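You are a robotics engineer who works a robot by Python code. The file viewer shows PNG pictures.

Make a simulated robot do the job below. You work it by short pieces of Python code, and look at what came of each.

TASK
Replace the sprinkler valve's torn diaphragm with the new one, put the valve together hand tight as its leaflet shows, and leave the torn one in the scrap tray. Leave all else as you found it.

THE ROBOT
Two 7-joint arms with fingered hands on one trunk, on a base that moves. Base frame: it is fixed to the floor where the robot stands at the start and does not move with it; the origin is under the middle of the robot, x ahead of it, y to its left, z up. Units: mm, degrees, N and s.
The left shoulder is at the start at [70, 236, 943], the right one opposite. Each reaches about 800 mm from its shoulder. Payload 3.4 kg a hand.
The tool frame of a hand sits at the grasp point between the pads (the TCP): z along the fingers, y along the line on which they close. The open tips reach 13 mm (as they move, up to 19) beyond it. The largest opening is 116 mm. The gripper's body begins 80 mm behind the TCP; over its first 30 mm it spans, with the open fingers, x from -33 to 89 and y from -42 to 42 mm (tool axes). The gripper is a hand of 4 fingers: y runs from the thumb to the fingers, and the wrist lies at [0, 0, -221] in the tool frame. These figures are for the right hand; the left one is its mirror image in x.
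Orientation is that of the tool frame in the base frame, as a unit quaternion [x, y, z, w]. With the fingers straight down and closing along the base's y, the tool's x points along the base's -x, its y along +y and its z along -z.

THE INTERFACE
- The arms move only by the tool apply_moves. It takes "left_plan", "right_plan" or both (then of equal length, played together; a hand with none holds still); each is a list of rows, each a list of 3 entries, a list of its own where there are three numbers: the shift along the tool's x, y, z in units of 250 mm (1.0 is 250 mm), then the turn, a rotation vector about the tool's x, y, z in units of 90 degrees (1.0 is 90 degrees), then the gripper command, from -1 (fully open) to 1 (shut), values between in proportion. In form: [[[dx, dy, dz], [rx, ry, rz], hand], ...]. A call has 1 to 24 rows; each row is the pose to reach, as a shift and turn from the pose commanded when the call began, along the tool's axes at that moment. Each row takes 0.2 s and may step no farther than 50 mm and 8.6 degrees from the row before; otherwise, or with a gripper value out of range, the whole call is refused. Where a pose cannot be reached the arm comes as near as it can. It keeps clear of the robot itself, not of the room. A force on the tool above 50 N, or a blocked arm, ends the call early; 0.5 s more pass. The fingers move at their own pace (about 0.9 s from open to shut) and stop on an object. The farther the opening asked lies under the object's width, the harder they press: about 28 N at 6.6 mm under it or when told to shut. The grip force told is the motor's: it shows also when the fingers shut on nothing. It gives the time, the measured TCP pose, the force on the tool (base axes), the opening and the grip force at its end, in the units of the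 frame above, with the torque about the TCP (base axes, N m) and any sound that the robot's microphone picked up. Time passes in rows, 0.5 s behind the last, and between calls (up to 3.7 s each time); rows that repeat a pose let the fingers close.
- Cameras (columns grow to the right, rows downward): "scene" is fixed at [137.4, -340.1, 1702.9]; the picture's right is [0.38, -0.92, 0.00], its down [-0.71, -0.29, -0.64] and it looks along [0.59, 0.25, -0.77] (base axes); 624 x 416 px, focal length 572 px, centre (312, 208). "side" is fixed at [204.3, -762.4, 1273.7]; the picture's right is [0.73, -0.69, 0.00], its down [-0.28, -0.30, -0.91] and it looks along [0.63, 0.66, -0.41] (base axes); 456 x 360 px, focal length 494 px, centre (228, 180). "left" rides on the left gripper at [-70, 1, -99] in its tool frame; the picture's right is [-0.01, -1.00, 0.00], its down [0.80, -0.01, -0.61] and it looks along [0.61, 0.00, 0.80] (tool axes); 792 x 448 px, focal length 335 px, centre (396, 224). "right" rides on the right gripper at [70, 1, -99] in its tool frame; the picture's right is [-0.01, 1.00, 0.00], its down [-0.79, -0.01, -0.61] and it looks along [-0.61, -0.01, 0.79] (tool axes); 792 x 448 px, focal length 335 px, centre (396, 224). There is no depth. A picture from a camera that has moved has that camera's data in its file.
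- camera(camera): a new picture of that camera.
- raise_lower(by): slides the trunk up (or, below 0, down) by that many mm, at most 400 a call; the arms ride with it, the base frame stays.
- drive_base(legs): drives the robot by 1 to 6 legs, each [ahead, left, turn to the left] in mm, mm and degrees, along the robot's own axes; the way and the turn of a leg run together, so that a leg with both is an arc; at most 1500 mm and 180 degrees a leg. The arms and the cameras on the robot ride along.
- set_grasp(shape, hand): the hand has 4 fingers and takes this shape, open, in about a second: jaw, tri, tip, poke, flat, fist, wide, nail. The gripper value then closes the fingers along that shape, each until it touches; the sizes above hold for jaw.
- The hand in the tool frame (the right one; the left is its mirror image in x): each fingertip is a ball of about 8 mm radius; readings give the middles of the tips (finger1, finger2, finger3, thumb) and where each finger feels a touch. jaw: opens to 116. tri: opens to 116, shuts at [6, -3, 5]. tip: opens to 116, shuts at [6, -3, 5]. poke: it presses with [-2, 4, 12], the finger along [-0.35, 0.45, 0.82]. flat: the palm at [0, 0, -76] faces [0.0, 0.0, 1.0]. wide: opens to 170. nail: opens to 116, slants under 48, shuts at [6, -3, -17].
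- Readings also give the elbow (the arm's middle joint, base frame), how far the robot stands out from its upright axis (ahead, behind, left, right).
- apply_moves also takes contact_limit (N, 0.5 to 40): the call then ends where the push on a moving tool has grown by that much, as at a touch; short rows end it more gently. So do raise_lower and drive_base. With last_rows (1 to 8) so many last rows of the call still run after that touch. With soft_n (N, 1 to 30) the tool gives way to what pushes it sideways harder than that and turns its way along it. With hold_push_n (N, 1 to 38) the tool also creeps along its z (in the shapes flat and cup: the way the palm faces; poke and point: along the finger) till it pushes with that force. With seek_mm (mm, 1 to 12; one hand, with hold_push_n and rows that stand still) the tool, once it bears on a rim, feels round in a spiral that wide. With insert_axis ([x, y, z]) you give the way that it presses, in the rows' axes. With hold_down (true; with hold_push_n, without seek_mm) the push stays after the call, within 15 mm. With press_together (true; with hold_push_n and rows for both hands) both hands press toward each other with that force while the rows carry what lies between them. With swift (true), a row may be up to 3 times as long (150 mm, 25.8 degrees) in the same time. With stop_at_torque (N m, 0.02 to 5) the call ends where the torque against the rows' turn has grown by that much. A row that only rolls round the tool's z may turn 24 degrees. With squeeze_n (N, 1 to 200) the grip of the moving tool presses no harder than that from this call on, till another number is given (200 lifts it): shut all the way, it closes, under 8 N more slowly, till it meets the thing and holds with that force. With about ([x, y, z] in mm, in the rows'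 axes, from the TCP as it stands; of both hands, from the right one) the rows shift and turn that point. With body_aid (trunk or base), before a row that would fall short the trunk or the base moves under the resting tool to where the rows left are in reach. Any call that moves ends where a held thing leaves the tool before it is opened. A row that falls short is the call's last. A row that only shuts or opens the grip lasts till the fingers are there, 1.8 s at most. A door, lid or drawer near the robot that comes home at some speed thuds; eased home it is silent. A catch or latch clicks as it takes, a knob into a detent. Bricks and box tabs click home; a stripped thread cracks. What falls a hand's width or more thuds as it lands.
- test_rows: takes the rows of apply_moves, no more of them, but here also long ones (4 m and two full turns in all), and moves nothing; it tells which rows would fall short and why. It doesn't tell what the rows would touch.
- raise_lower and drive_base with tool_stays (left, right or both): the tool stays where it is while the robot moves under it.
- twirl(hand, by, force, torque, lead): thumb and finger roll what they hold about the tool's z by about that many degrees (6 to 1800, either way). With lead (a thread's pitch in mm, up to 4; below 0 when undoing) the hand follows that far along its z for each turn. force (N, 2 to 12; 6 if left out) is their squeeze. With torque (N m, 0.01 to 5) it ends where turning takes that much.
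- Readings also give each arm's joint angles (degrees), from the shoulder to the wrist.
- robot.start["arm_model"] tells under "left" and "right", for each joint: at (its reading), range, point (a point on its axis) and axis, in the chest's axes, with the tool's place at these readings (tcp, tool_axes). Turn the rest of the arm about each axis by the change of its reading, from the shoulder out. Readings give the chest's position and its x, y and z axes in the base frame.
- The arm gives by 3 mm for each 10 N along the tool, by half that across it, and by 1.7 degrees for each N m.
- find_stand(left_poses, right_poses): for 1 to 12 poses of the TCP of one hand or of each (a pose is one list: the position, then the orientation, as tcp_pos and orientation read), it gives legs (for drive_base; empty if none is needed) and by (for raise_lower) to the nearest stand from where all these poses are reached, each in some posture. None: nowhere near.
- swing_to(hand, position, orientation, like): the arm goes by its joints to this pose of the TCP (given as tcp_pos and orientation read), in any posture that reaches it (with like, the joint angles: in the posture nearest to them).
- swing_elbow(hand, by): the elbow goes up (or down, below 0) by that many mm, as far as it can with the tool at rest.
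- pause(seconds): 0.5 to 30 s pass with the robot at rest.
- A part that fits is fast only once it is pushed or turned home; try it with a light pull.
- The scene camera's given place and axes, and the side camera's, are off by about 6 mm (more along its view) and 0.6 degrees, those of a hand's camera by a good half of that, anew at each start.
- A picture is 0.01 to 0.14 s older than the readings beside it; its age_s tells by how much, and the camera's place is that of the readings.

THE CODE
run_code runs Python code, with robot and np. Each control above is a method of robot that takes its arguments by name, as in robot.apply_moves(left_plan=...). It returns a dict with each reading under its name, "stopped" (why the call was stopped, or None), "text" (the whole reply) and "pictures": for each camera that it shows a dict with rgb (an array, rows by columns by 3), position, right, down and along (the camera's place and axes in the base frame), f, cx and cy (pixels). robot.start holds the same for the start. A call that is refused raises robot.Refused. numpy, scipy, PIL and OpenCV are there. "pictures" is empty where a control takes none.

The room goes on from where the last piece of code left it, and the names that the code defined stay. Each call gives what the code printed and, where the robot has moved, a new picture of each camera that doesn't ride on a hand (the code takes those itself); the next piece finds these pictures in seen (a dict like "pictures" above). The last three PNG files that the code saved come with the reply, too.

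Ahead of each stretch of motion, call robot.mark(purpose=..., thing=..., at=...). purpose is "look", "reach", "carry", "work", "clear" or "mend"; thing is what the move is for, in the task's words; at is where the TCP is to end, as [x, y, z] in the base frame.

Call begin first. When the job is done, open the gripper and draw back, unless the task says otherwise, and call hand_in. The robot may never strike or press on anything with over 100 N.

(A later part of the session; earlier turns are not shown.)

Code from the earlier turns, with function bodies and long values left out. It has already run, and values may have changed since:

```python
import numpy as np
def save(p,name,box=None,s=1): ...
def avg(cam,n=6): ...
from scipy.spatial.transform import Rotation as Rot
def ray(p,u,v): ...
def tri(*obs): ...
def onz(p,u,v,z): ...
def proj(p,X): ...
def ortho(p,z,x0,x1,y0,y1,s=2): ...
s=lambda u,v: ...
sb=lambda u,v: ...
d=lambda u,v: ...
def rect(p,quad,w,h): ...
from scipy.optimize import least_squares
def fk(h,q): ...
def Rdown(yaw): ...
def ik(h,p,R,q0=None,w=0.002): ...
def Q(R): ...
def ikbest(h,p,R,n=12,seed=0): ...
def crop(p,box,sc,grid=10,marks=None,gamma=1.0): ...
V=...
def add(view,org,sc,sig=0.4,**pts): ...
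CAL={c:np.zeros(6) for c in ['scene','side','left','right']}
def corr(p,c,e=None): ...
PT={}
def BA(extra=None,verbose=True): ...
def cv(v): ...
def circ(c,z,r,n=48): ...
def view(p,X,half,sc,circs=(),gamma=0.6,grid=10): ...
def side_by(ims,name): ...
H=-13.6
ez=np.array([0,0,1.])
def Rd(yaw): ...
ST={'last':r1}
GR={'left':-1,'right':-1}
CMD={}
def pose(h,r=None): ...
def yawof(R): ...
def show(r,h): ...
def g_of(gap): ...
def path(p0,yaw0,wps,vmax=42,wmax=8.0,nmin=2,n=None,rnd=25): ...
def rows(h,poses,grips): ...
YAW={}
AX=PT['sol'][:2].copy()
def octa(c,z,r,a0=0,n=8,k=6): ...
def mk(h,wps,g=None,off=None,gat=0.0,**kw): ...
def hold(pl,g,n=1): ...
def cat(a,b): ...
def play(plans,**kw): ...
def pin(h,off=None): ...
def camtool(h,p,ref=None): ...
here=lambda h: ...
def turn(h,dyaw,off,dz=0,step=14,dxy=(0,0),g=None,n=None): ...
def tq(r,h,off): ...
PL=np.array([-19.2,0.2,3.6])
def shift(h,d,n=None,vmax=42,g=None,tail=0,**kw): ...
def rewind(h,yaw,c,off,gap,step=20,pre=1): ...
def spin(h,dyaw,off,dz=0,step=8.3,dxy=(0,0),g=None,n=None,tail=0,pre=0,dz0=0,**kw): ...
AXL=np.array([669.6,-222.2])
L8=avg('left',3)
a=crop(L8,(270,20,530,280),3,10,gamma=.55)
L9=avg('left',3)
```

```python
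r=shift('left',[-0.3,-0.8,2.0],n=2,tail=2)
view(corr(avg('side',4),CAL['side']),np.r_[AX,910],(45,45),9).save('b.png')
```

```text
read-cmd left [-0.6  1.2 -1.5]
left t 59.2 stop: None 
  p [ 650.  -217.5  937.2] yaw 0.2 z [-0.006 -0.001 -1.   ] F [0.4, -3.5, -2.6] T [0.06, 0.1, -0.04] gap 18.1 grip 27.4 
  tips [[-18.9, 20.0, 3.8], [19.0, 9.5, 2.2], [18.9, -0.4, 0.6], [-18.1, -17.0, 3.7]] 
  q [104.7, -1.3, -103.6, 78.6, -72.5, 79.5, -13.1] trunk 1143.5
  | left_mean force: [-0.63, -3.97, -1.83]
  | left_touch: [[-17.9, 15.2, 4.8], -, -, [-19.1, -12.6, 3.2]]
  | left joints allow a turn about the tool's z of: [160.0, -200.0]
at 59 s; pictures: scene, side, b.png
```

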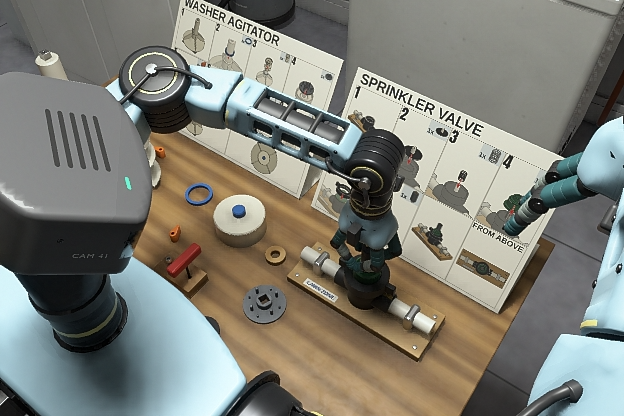

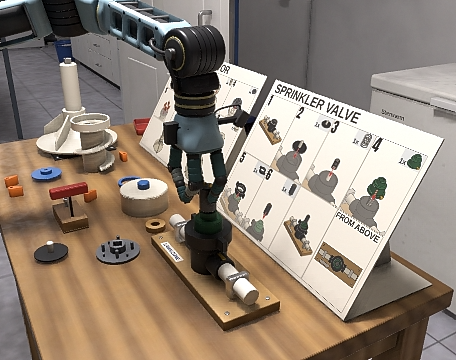

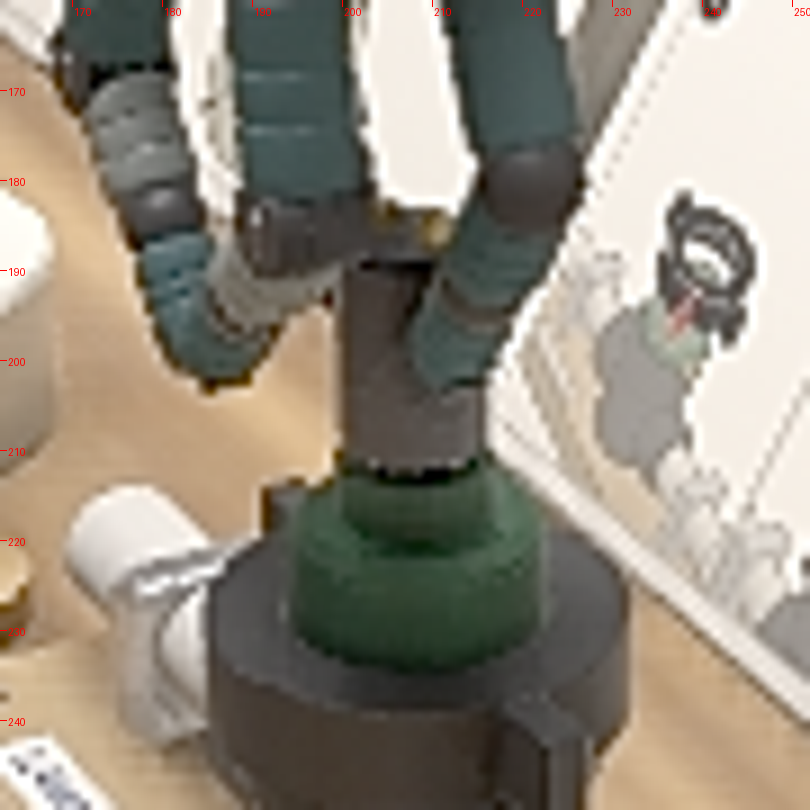

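```python
r=spin('left',170,PL,dz=1.5,tail=1,stop_at_torque=0.5)
L9=avg('left',3);crop(L9,(270,20,530,280),3,10,gamma=.55).save('a.png')
view(corr(avg('side',4),CAL['side']),np.r_[AX,910],(45,45),9).save('b.png')
```

```text
read-cmd left [ 1.7  1.7 -1.9]
left t 64.7 stop: None 
  p [ 688.7 -228.8  938.3] yaw 169.9 z [ 0.002 -0.002 -1.   ] F [1.2, 1.8, -2.2] T [-0.07, -0.13, -0.08] gap 17.6 grip 27.7 
  tips [[-18.9, 20.0, 3.8], [19.0, 9.5, 2.2], [18.9, -0.4, 0.6], [-19.6, -17.6, 3.8]] 
  q [114.2, -9.1, -119.0, 66.9, -53.8, 72.2, 144.1] trunk 1139.5
  | left_touch: [[-18.1, 15.0, 3.1], -, -, [-19.3, -12.6, 4.3]]
  | left joints allow a turn about the tool's z of: [320.0, -30.0]
  YAW 170.0 axis T [-0.06  -0.087 -0.039] point [ 671.  -221.3  934.7]
at 65 s; pictures: scene, side, a.png, b.png
```

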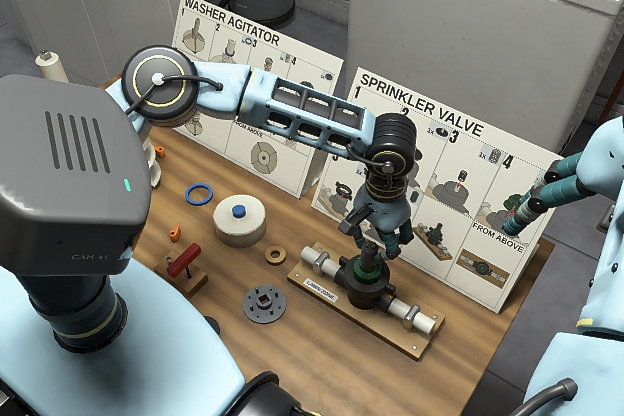

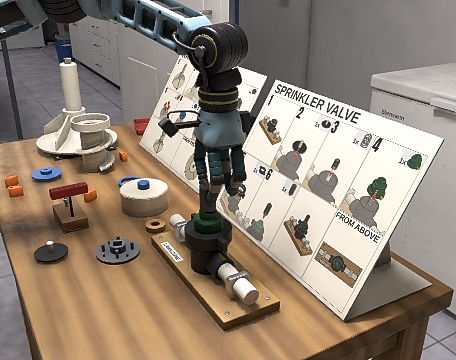

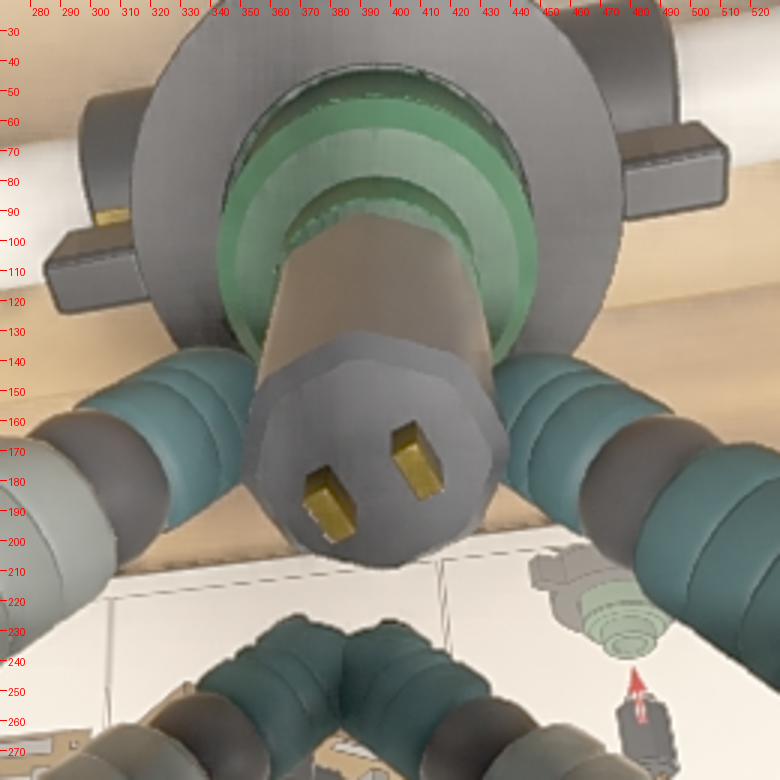

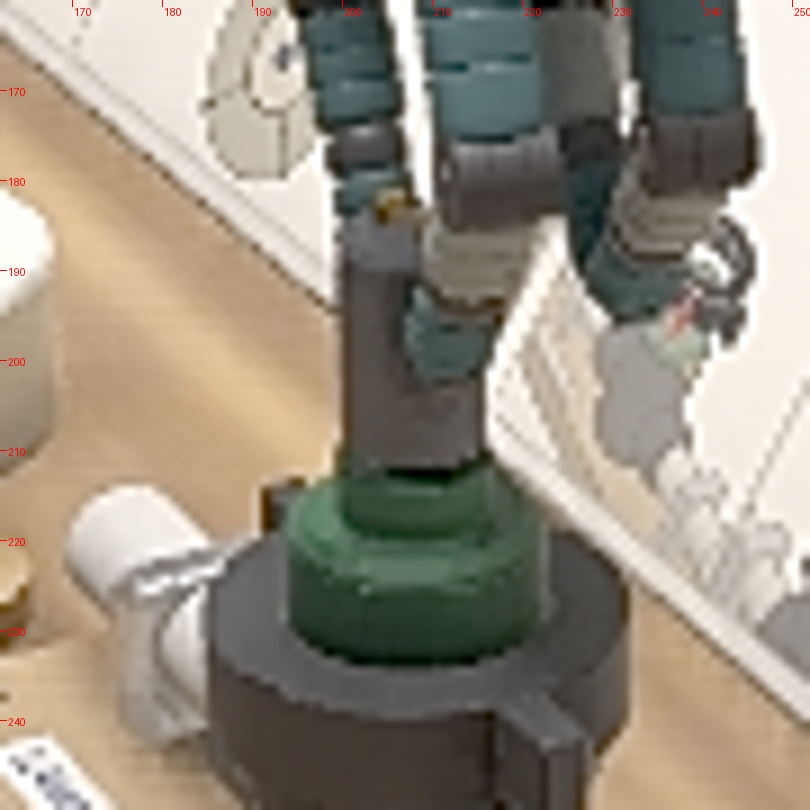

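```python
Da=corr(avg('side',4),CAL['side'])
r=shift('left',[0.3,0.4,2.2],n=2,tail=2)
Db=corr(avg('side',4),CAL['side'])
side_by([view(q,np.r_[AX,915],(18,28),14) for q in(cv('D0'),Da,Db)],'b.png')
```

```text
read-cmd left [ 1.2  1.5 -4. ]
left t 66.2 stop: None 
  p [ 688.5 -228.6  938.4] yaw 169.8 z [ 0.007 -0.004 -1.   ] F [0.5, 1.7, -15.1] T [-0.08, -0.26, -0.02] gap 17.3 grip 28.0 
  tips [[-18.9, 20.0, 3.8], [19.0, 9.5, 2.2], [18.9, -0.4, 0.6], [-19.6, -17.6, 3.8]] 
  q [114.5, -8.9, -119.0, 67.5, -53.9, 72.0, 144.3] trunk 1139.7
  | left_mean force: [0.05, 1.91, -13.78]
  | left_touch: [[-18.8, 14.7, 4.5], -, -, [-18.9, -13.5, 3.9]]
  | left joints allow a turn about the tool's z of: [320.0, -30.0]
at 66 s; pictures: scene, side, b.png
```

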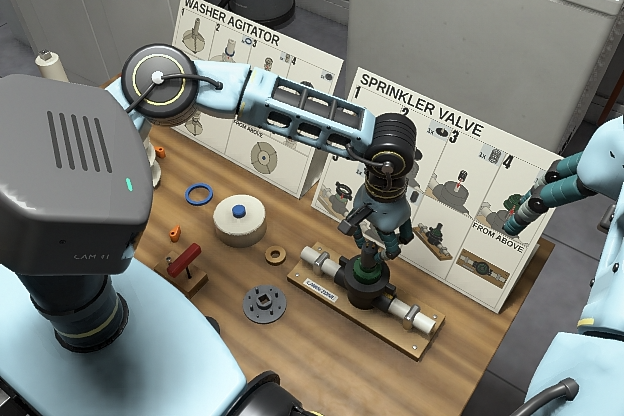

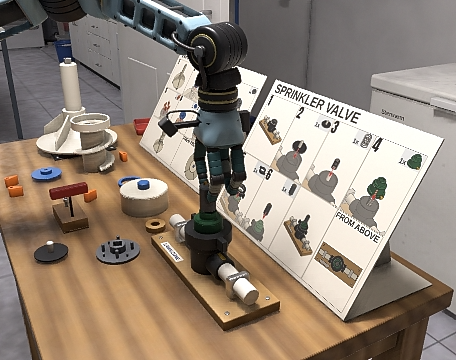

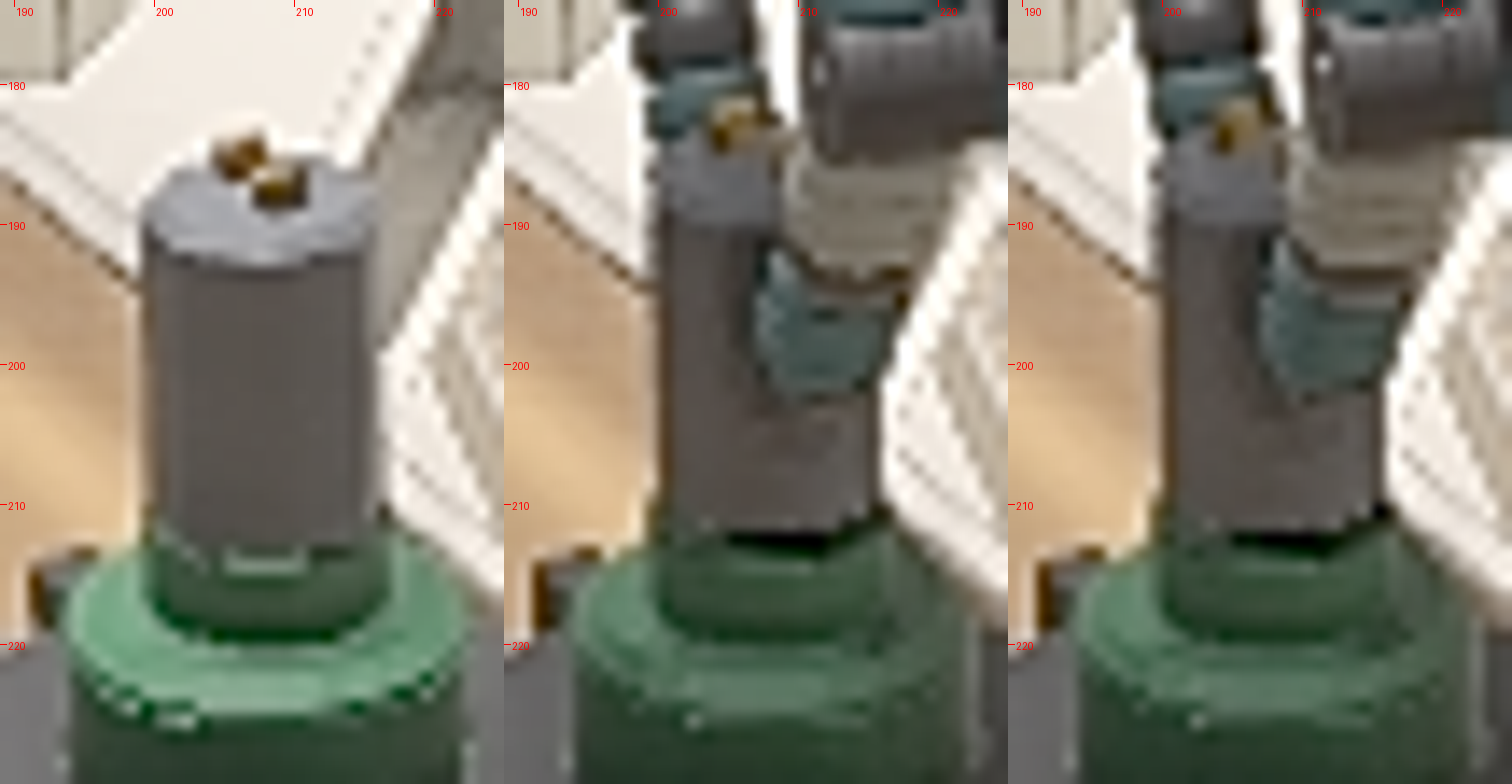

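```python
AXL=np.array([669.7,-222.4])
r=rewind('left',-122,np.r_[AXL,932],PL,50)
L8=avg('left',3);a=crop(L8,(270,20,530,280),3,10,gamma=.55)
def resync_z(h):
    if CMD.get(h):
        p,R_=CMD[h];p=p.copy();r=ST['last'];p[2]=pose(h)[0][2]-r[h+'_ft_force'][2]*0.25;CMD[h]=(p,R_)
r=play({'left':([CMD['left']],[1],[YAW['left']])})
r=spin('left',150,PL,hold_push_n=3,insert_axis=[0,0,-1]);resync_z('left')
L9=avg('left',3);side_by([a,crop(L9,(270,20,530,280),3,10,gamma=.55)],'a.png')
view(corr(avg('side',4),CAL['side']),np.r_[AX,920],(45,45),9).save('b.png')
```

```text
read-cmd left [ 0.   1.  -0.1]
left t 72.6 stop: None 
  p [ 683.3 -207.8  935.5] yaw -122.0 z [-0.004  0.    -1.   ] F [0.3, 0.9, -0.5] T [-0.01, 0.02, -0.02] gap 50.7 grip 0.0 
  tips [[-19.0, 32.8, 4.1], [19.3, 32.9, 3.8], [19.2, -33.2, 4.4], [-19.2, -32.8, 4.3]] 
  q [97.4, 1.1, -96.2, 74.0, -81.1, 86.2, -139.6] trunk 1140.9
  | left joints allow a turn about the tool's z of: [30.0, -320.0]
  read-cmd left [0.3 1.  0.1]
  read-cmd left [-2.   0.5  5.7]
left t 79.1 stop: None 
  p [ 649.2 -226.9  941.3] yaw 28.1 z [-0.004  0.001 -1.   ] F [-2.6, -2.1, -0.7] T [0.05, 0.04, -0.09] gap 14.9 grip 27.5 
  tips [[-20.0, 18.4, 4.3], [18.6, 5.8, 3.5], [19.3, -3.2, 4.1], [-18.8, -18.0, 4.4]] 
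  q [102.8, -3.1, -100.8, 75.4, -74.3, 82.4, 14.4] trunk 1141.0
  | left_touch: [[-18.1, 13.8, 4.1], -, -, [-17.9, -12.6, 4.4]]
  | left joints allow a turn about the tool's z of: [180.0, -170.0]
  YAW 28.0 axis T [ 0.061  0.017 -0.064] point [ 667.7 -221.9  937.6]
at 79 s; pictures: scene, side, a.png, b.png
```

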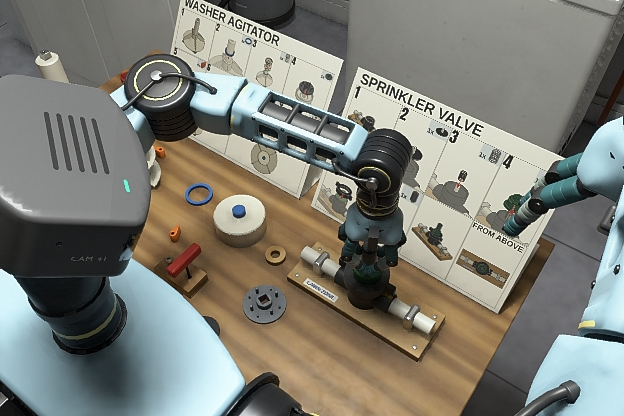

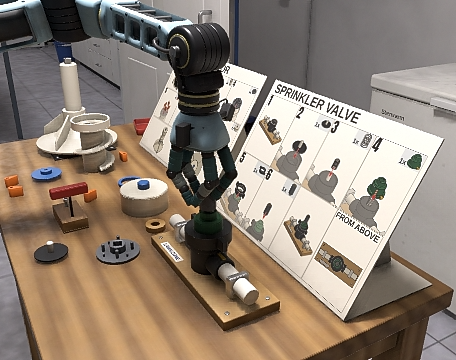

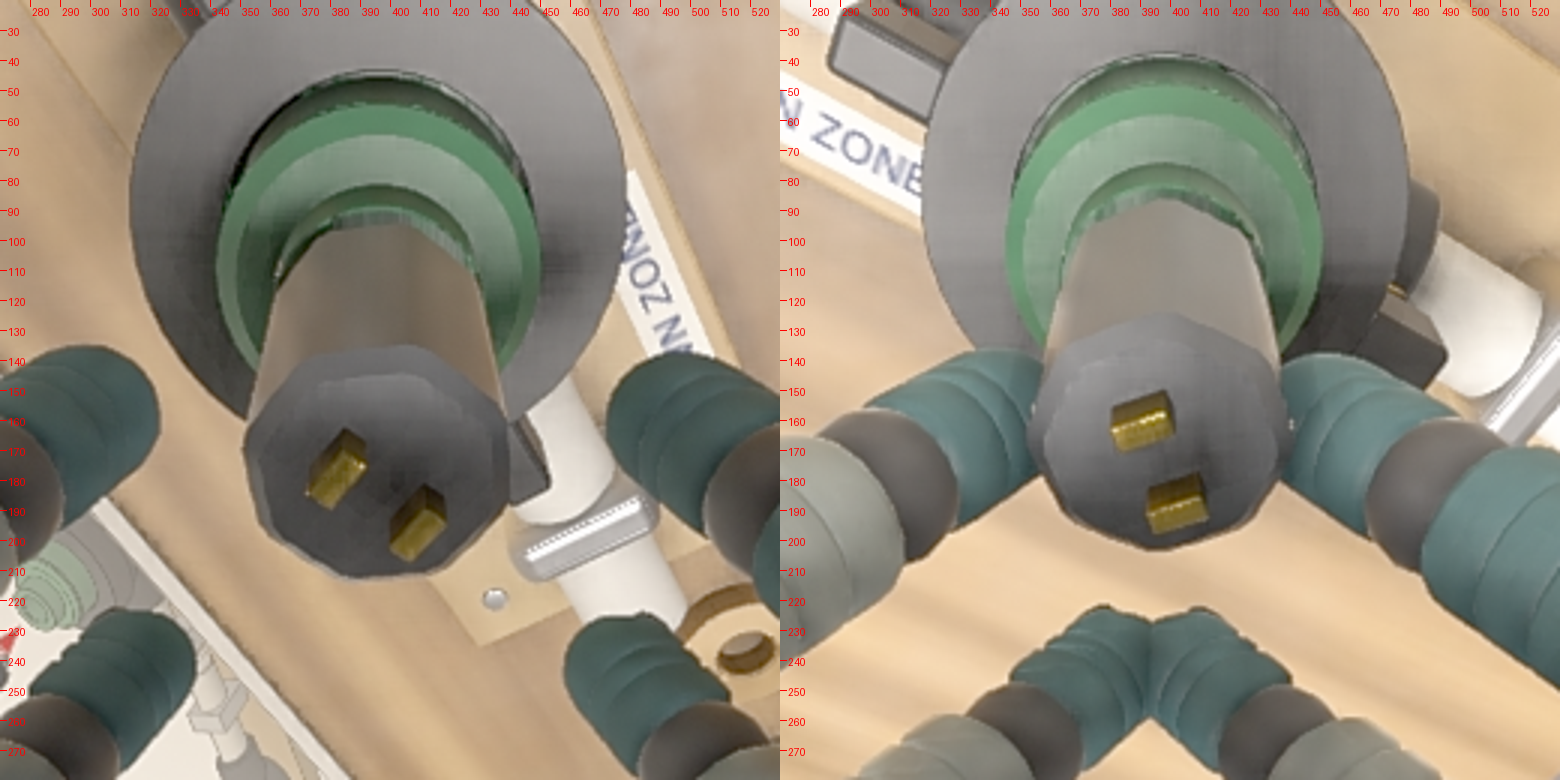

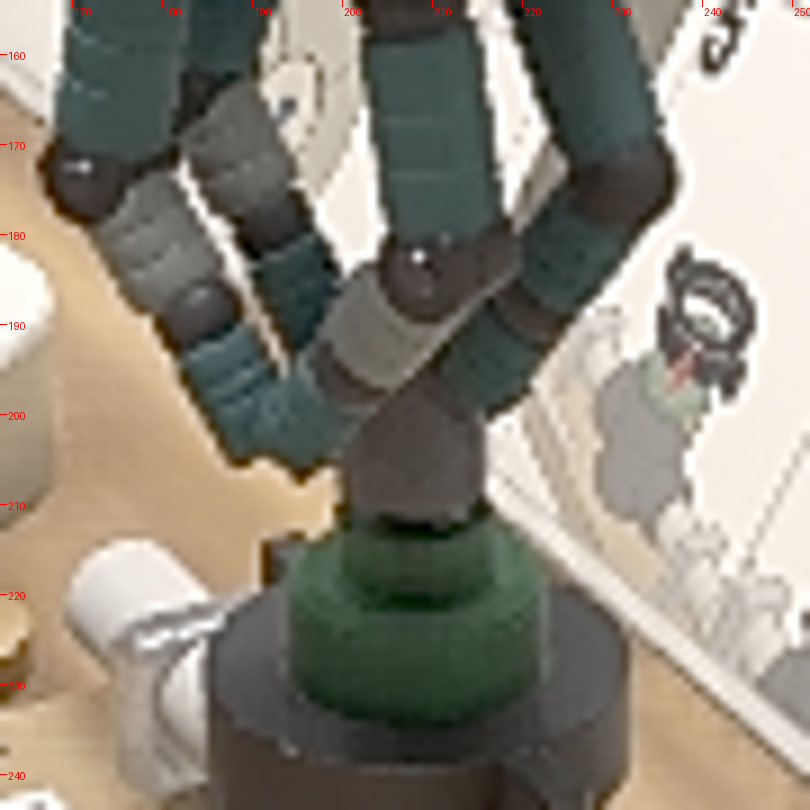

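```python
r=spin('left',155,PL,dz=0.6,dxy=(-0.5,-0.3),tail=2,stop_at_torque=0.5)
L9=avg('left',3);crop(L9,(270,20,530,280),3,10,gamma=.55).save('a.png')
Db=corr(avg('side',4),CAL['side'])
side_by([view(q,np.r_[AX,915],(18,28),14) for q in(cv('D0'),Da,Db)],'b.png')
```

```text
read-cmd left [-0.   2.1 -0.3]
left t 83.8 stop: None 
  p [ 688.1 -223.9  941.8] yaw -177.0 z [-0.    -0.004 -1.   ] F [3.0, -0.4, -0.8] T [0.0, -0.05, -0.03] gap 14.9 grip 28.7 
  tips [[-18.6, 18.4, 3.8], [18.6, 5.8, 3.5], [19.3, -3.2, 4.1], [-19.1, -18.3, 4.1]] 
  q [109.6, -5.7, -111.9, 68.1, -62.4, 76.4, 159.9] trunk 1141.3
  | left_mean force: [1.64, -0.89, -0.56]
  | left_touch: [[-19.1, 13.9, 3.8], -, -, [-20.4, -13.2, 3.7]]
  | left joints allow a turn about the tool's z of: [330.0, -20.0]
  YAW 183.0 axis T [ 0.004 -0.024 -0.028] point [ 669.2 -220.6  938.2]
at 84 s; pictures: scene, side, a.png, b.png
```

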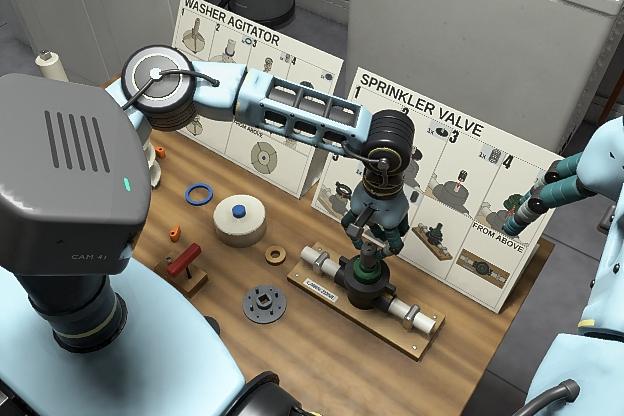

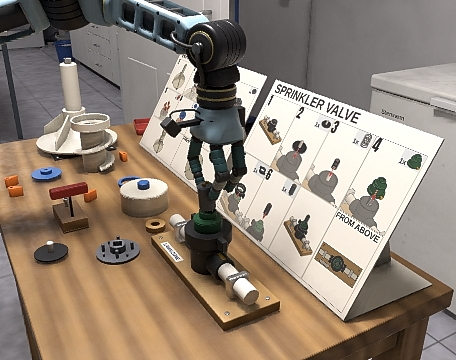

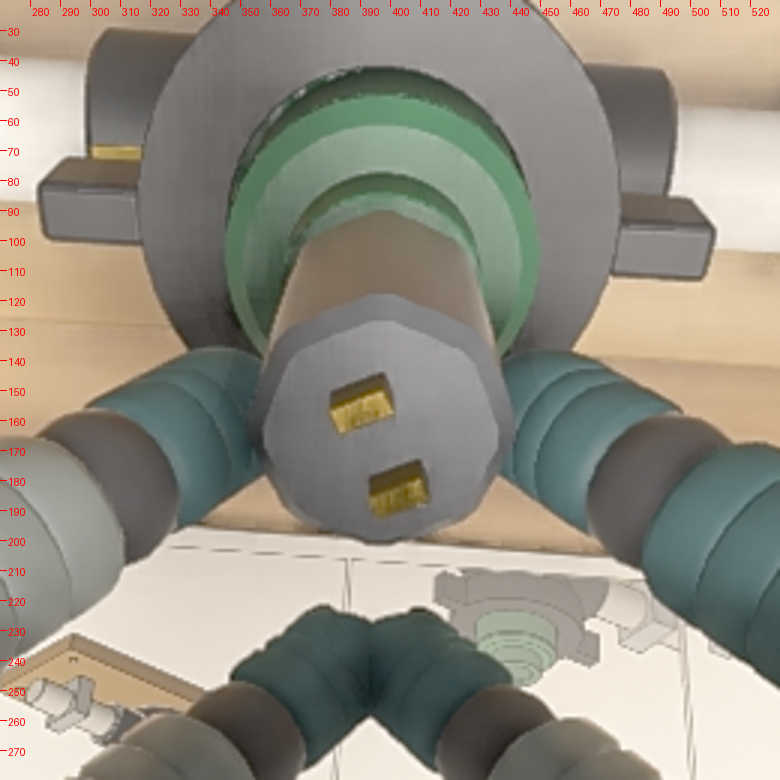

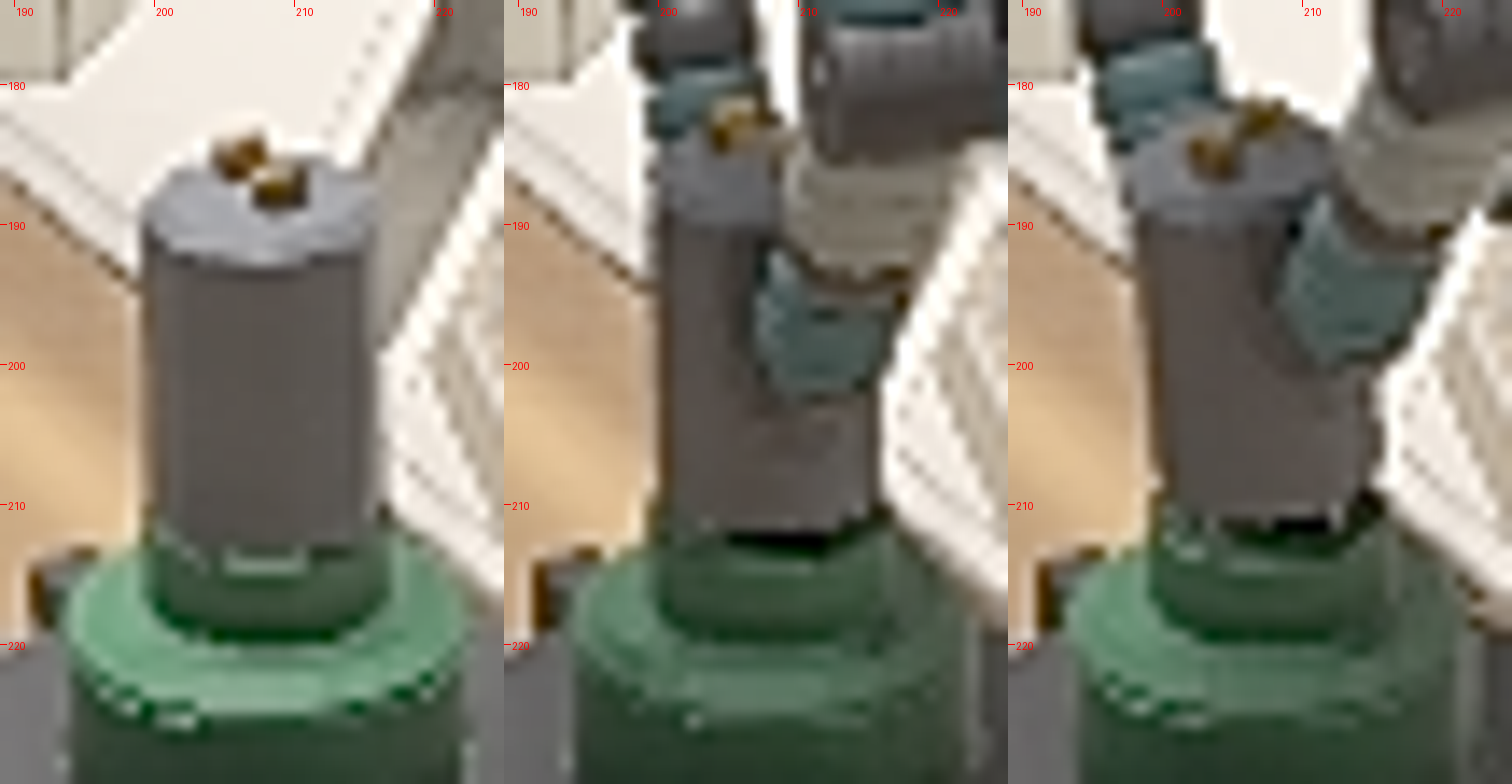

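```python
robot.mark(purpose="carry",thing="the solenoid to its wooden holder",at=[696,-32,825])
p0,R0_=CMD['left']
zs=[1,2.5,5,9,15,23,32,38,40]
pl=([(p0+ez*z,R0_) for z in zs],[1]*len(zs),[YAW['left']]*len(zs))
r=play({'left':pl},contact_limit=6);show(r,'left')
L9=avg('left',3);crop(cv('L2') if False else L9,(270,0,530,280),4,10,gamma=.55).save('a.png')
Db=corr(avg('side',4),CAL['side']);Sb=corr(avg('scene',4),CAL['scene'])
side_by([view(q,np.r_[AX,935],(28,40),12) for q in(Db,Sb)],'b.png')
```

```text
read-cmd left [-1.1  1.3  0.1]
left t 86.6 stop: None 
  p [ 687.  -224.7  982.2] yaw -177.0 z [-0.002 -0.002 -1.   ] F [-0.2, 0.1, -0.4] T [-0.03, -0.03, -0.01] gap 14.9 grip 28.3 
  tips [[-18.6, 18.4, 3.8], [18.6, 5.8, 3.5], [19.3, -3.2, 4.1], [-18.2, -17.2, 4.1]] 
  q [113.0, -5.5, -109.2, 66.4, -60.3, 80.9, 158.8] trunk 1141.3
  | left_touch: [[-18.6, 14.3, 4.0], -, -, [-19.3, -14.4, 3.8]]
  | left joints allow a turn about the tool's z of: [330.0, -20.0]
at 87 s; pictures: scene, side, a.png, b.png
```

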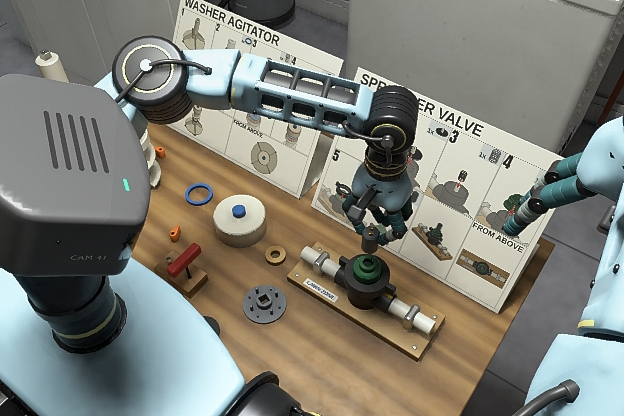

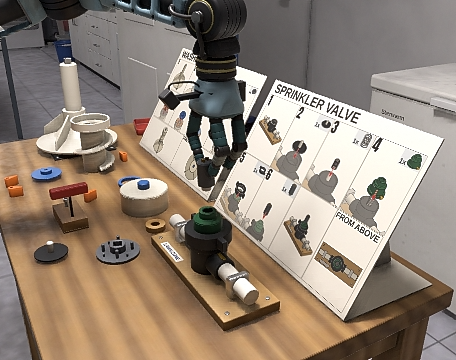

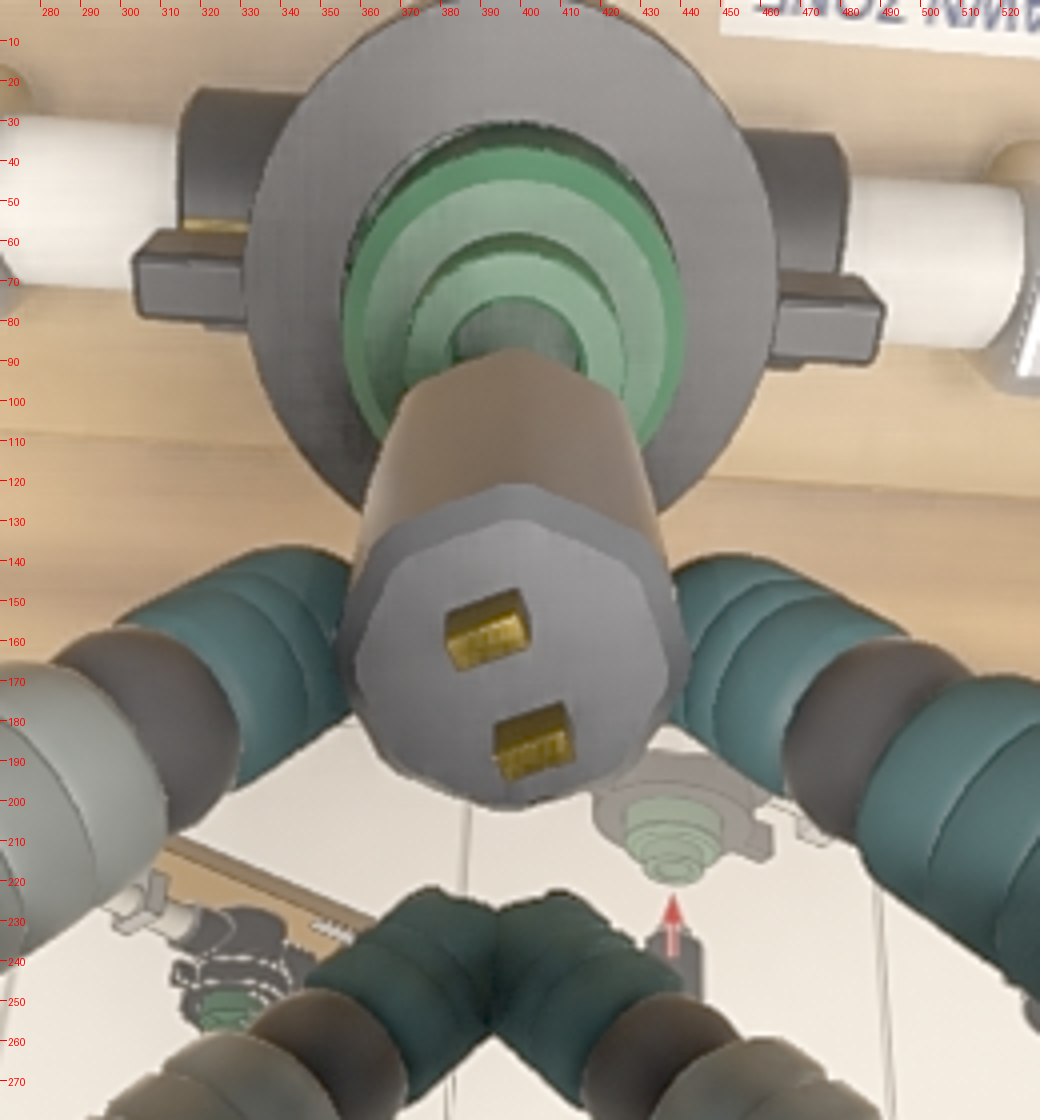

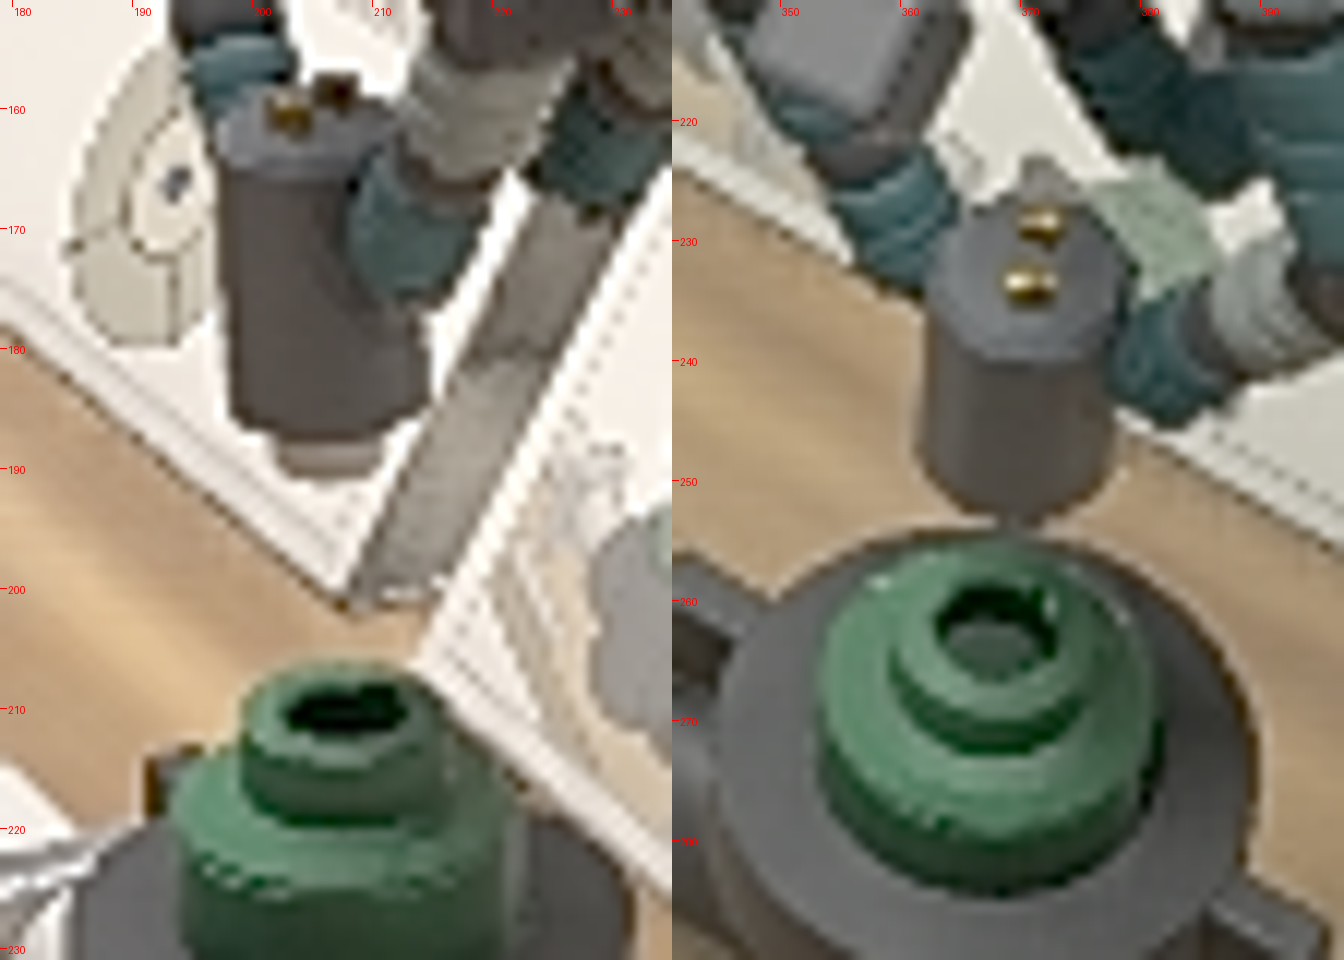

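```python
HL=np.array([694.5,-33.2])
c0=CMD['left'][0]+CMD['left'][1]@PL
pl=mk('left',[(np.r_[HL,c0[2]-10],180),(np.r_[HL,848],180)],off=PL,vmax=34,rnd=70)
print(robot.test_rows(left_plan=rows('left',pl[0],pl[1]))['text'])
r=play({'left':pl});show(r,'left')
L10=avg('left',4);V['L10']=(L10,'left')
W=PT['wood']
cs=[circ(W,W[2],19),circ(W,W[2],8.5)]
crop(cv('L10'),(270,0,530,280),4,10,np.concatenate([proj(cv('L10'),c) for c in cs]),gamma=.7).save('a.png')
Db=corr(avg('side',4),CAL['side']);Sb=corr(avg('scene',4),CAL['scene'])
side_by([view(q,W+[0,0,25],(28,35),12) for q in(Db,Sb)],'b.png')
```

```text
every row is in reach
left fingertips at the last pose, as now bent (base frame): [[690.0, -49.0, 848.0], [730.0, -46.0, 848.0], [732.0, -38.0, 848.0], [700.0, -14.0, 848.0]]
  read-cmd left [-1.4  2.5 -0.4]
left t 89.4 stop: None 
  p [711.8 -35.  851.2] yaw 179.8 z [ 0. -0. -1.] F [-0.5, -0.6, -0.5] T [-0.01, -0.03, 0.02] gap 14.9 grip 28.0 
  tips [[-18.6, 18.4, 3.8], [18.6, 5.8, 3.5], [19.3, -3.2, 4.1], [-18.2, -17.2, 4.1]] 
  q [109.9, 28.0, -124.9, 102.9, -77.0, 62.3, 156.3] trunk 1138.3
  | left_touch: [[-19.0, 13.0, 4.5], -, -, [-19.1, -14.1, 3.8]]
  | left joints allow a turn about the tool's z of: [330.0, -20.0]
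at 89 s; pictures: scene, side, a.png, b.png
```

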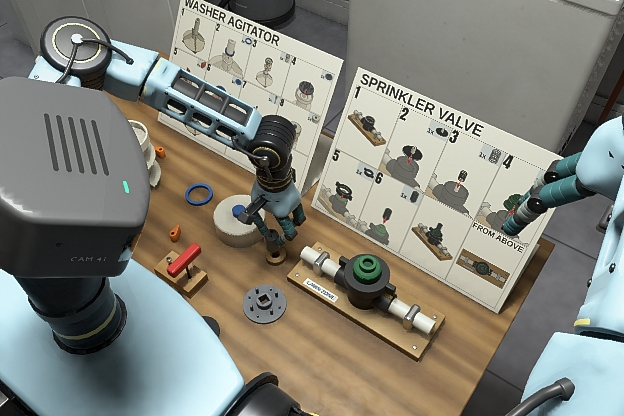

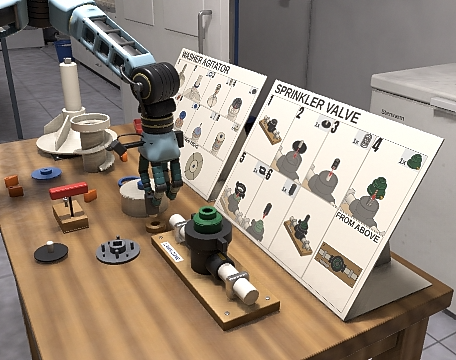

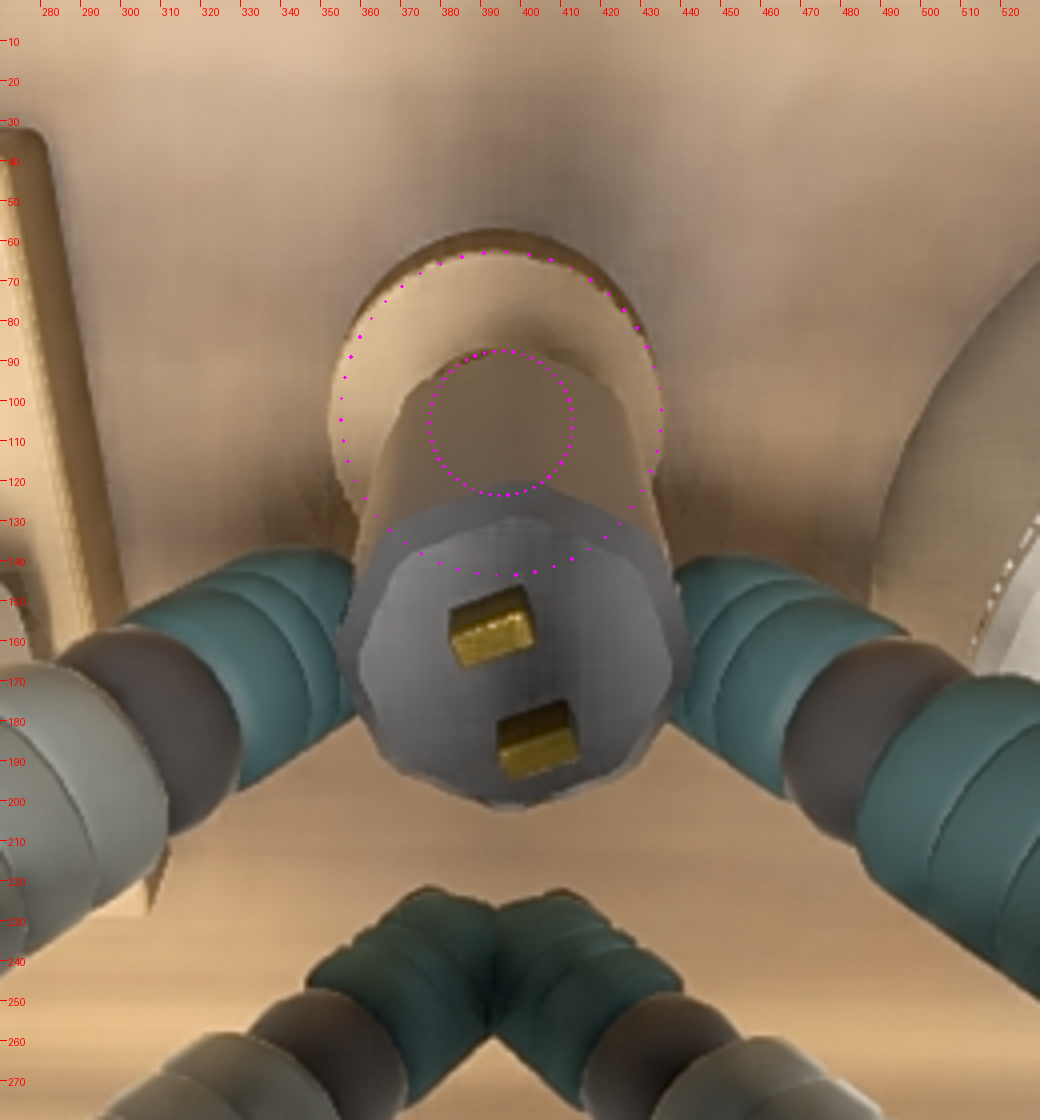

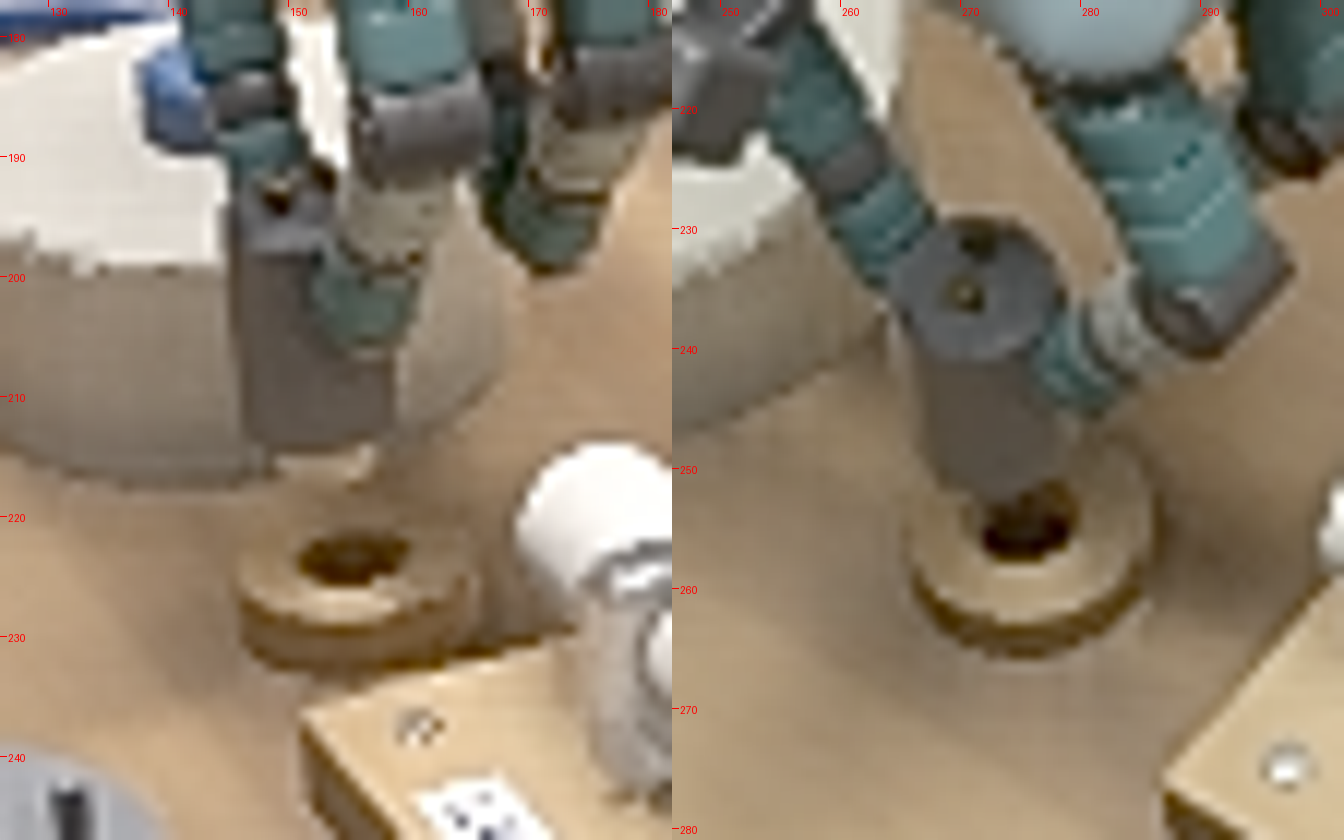

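```python
def fitpose(p,model,uv,x0):
    model=np.array(model,float);uv=np.array(uv,float)
    def f(x): return (proj(p,model@Rot.from_rotvec(x[3:]).as_matrix().T+x[:3])-uv).ravel()
    o=least_squares(f,x0);return o.x[:3],Rot.from_rotvec(o.x[3:]).as_matrix(),np.abs(o.fun).max()
def fitcirc(p,uv,c0,r=None,z=None,r0=20):
    """horizontal circle from image edge points; give r or z"""
    def un(x): return x[:2],(z if z is not None else x[2]),(r if r is not None else x[3])
    def f(x):
        c,zz,rr=un(x);o_=[]
        for u,v in uv:
            o,d_=ray(p,u,v);X=o+d_*(zz-o[2])/d_[2];o_.append(np.linalg.norm(X[:2]-c)-rr)
        return np.r_[o_,1e-4*(x[2]-c0[2]),1e-4*(x[3]-r0)]
    o=least_squares(f,np.r_[c0,r0]);c,zz,rr=un(o.x);return np.r_[c,zz].round(2),round(rr,2),np.abs(o.fun).max().round(2)
def px(org,sc,pts): return [(org[0]+x/sc,org[1]+y/sc) for x,y in pts]
p=cv('L10');rv=14.07
vx=lambda a,z:(rv*np.cos(np.radians(H+a)),rv*np.sin(np.radians(H+a)),z)
m=[vx(180,38.5),vx(270,38.5),vx(90,38.5),vx(0,38.5),vx(180,0),vx(225,0),vx(135,0),vx(225,38.5),vx(135,38.5)]
uvp=px((270,0),4,[(513,482),(336,652),(692,652),(510,811),(513,348),(405,400),(622,402),(385,532),(642,533)])
t,Rm,e=fitpose(p,m,uvp,np.r_[HL,815,0,0,0]);print(t,Rm[:,2],e,'stub',t-Rm[:,2]*9)
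ho=px((270,0),4,[(328,420),(663,420),(495,250),(372,305),(617,305),(340,490)])
print(fitcirc(p,ho,W,z=789),fitcirc(p,ho,W,z=787))
print(onz(Db,153,215,805),onz(Db,155.5,223.3,789))
```

```text
[694.81870082 -30.87890026 815.22002753] [-0.04886184  0.00879697  0.99876681] 1.967268879967719 stub [695.25845734 -30.95807297 806.23112626]
(array([696.5 , -33.37, 789.  ]), np.float64(20.05), np.float64(0.18)) (array([697.15, -33.54, 787.  ]), np.float64(20.29), np.float64(0.19))
[697.2 -23.  805. ] [697.  -30.1 789. ]
at 89 s; pictures: none, as the robot has not moved
```

```python
def descend(h,dxy,zs,g=None,**kw):
    p0,R0_=CMD.get(h) or pose(h)
    if not CMD.get(h): R0_=Rd(YAW[h])
    g=GR[h] if g is None else g
    pl=([(p0+np.r_[np.array(dxy)*min(1,(i+1)/2),-z],R0_) for i,z in enumerate(zs)],[g]*len(zs),[YAW[h]]*len(zs))
    r=play({h:pl},**kw);show(r,h);return r
r=descend('left',(1.9,-2.6),[4,9,13,16,18.5,21,23,24.5,25.7,26.5],contact_limit=3)
L11=avg('left',3);crop(L11,(270,0,530,280),4,10,gamma=.7).save('a.png')
Db=corr(avg('side',4),CAL['side']);Sb=corr(avg('scene',4),CAL['scene'])
side_by([view(q,W+[0,0,25],(28,35),12) for q in(Db,Sb)],'b.png')
```

```text
read-cmd left [ 1.5  2.3 -0.5]
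left t 92.0 stop: None 
  p [716.6 -37.8 824.6] yaw 179.8 z [-0.    -0.002 -1.   ] F [-0.3, -1.4, 1.1] T [-0.04, 0.01, 0.0] gap 14.9 grip 28.3 
  tips [[-18.6, 18.4, 3.8], [18.6, 5.8, 3.5], [19.3, -3.2, 4.1], [-18.2, -17.2, 4.1]] 
  q [107.0, 25.7, -127.0, 100.2, -78.3, 59.0, 156.2] trunk 1140.0
  | left_touch: [[-19.3, 13.2, 3.6], -, -, [-19.1, -14.4, 3.9]]
  | left joints allow a turn about the tool's z of: [330.0, -20.0]
at 92 s; pictures: scene, side, a.png, b.png
```

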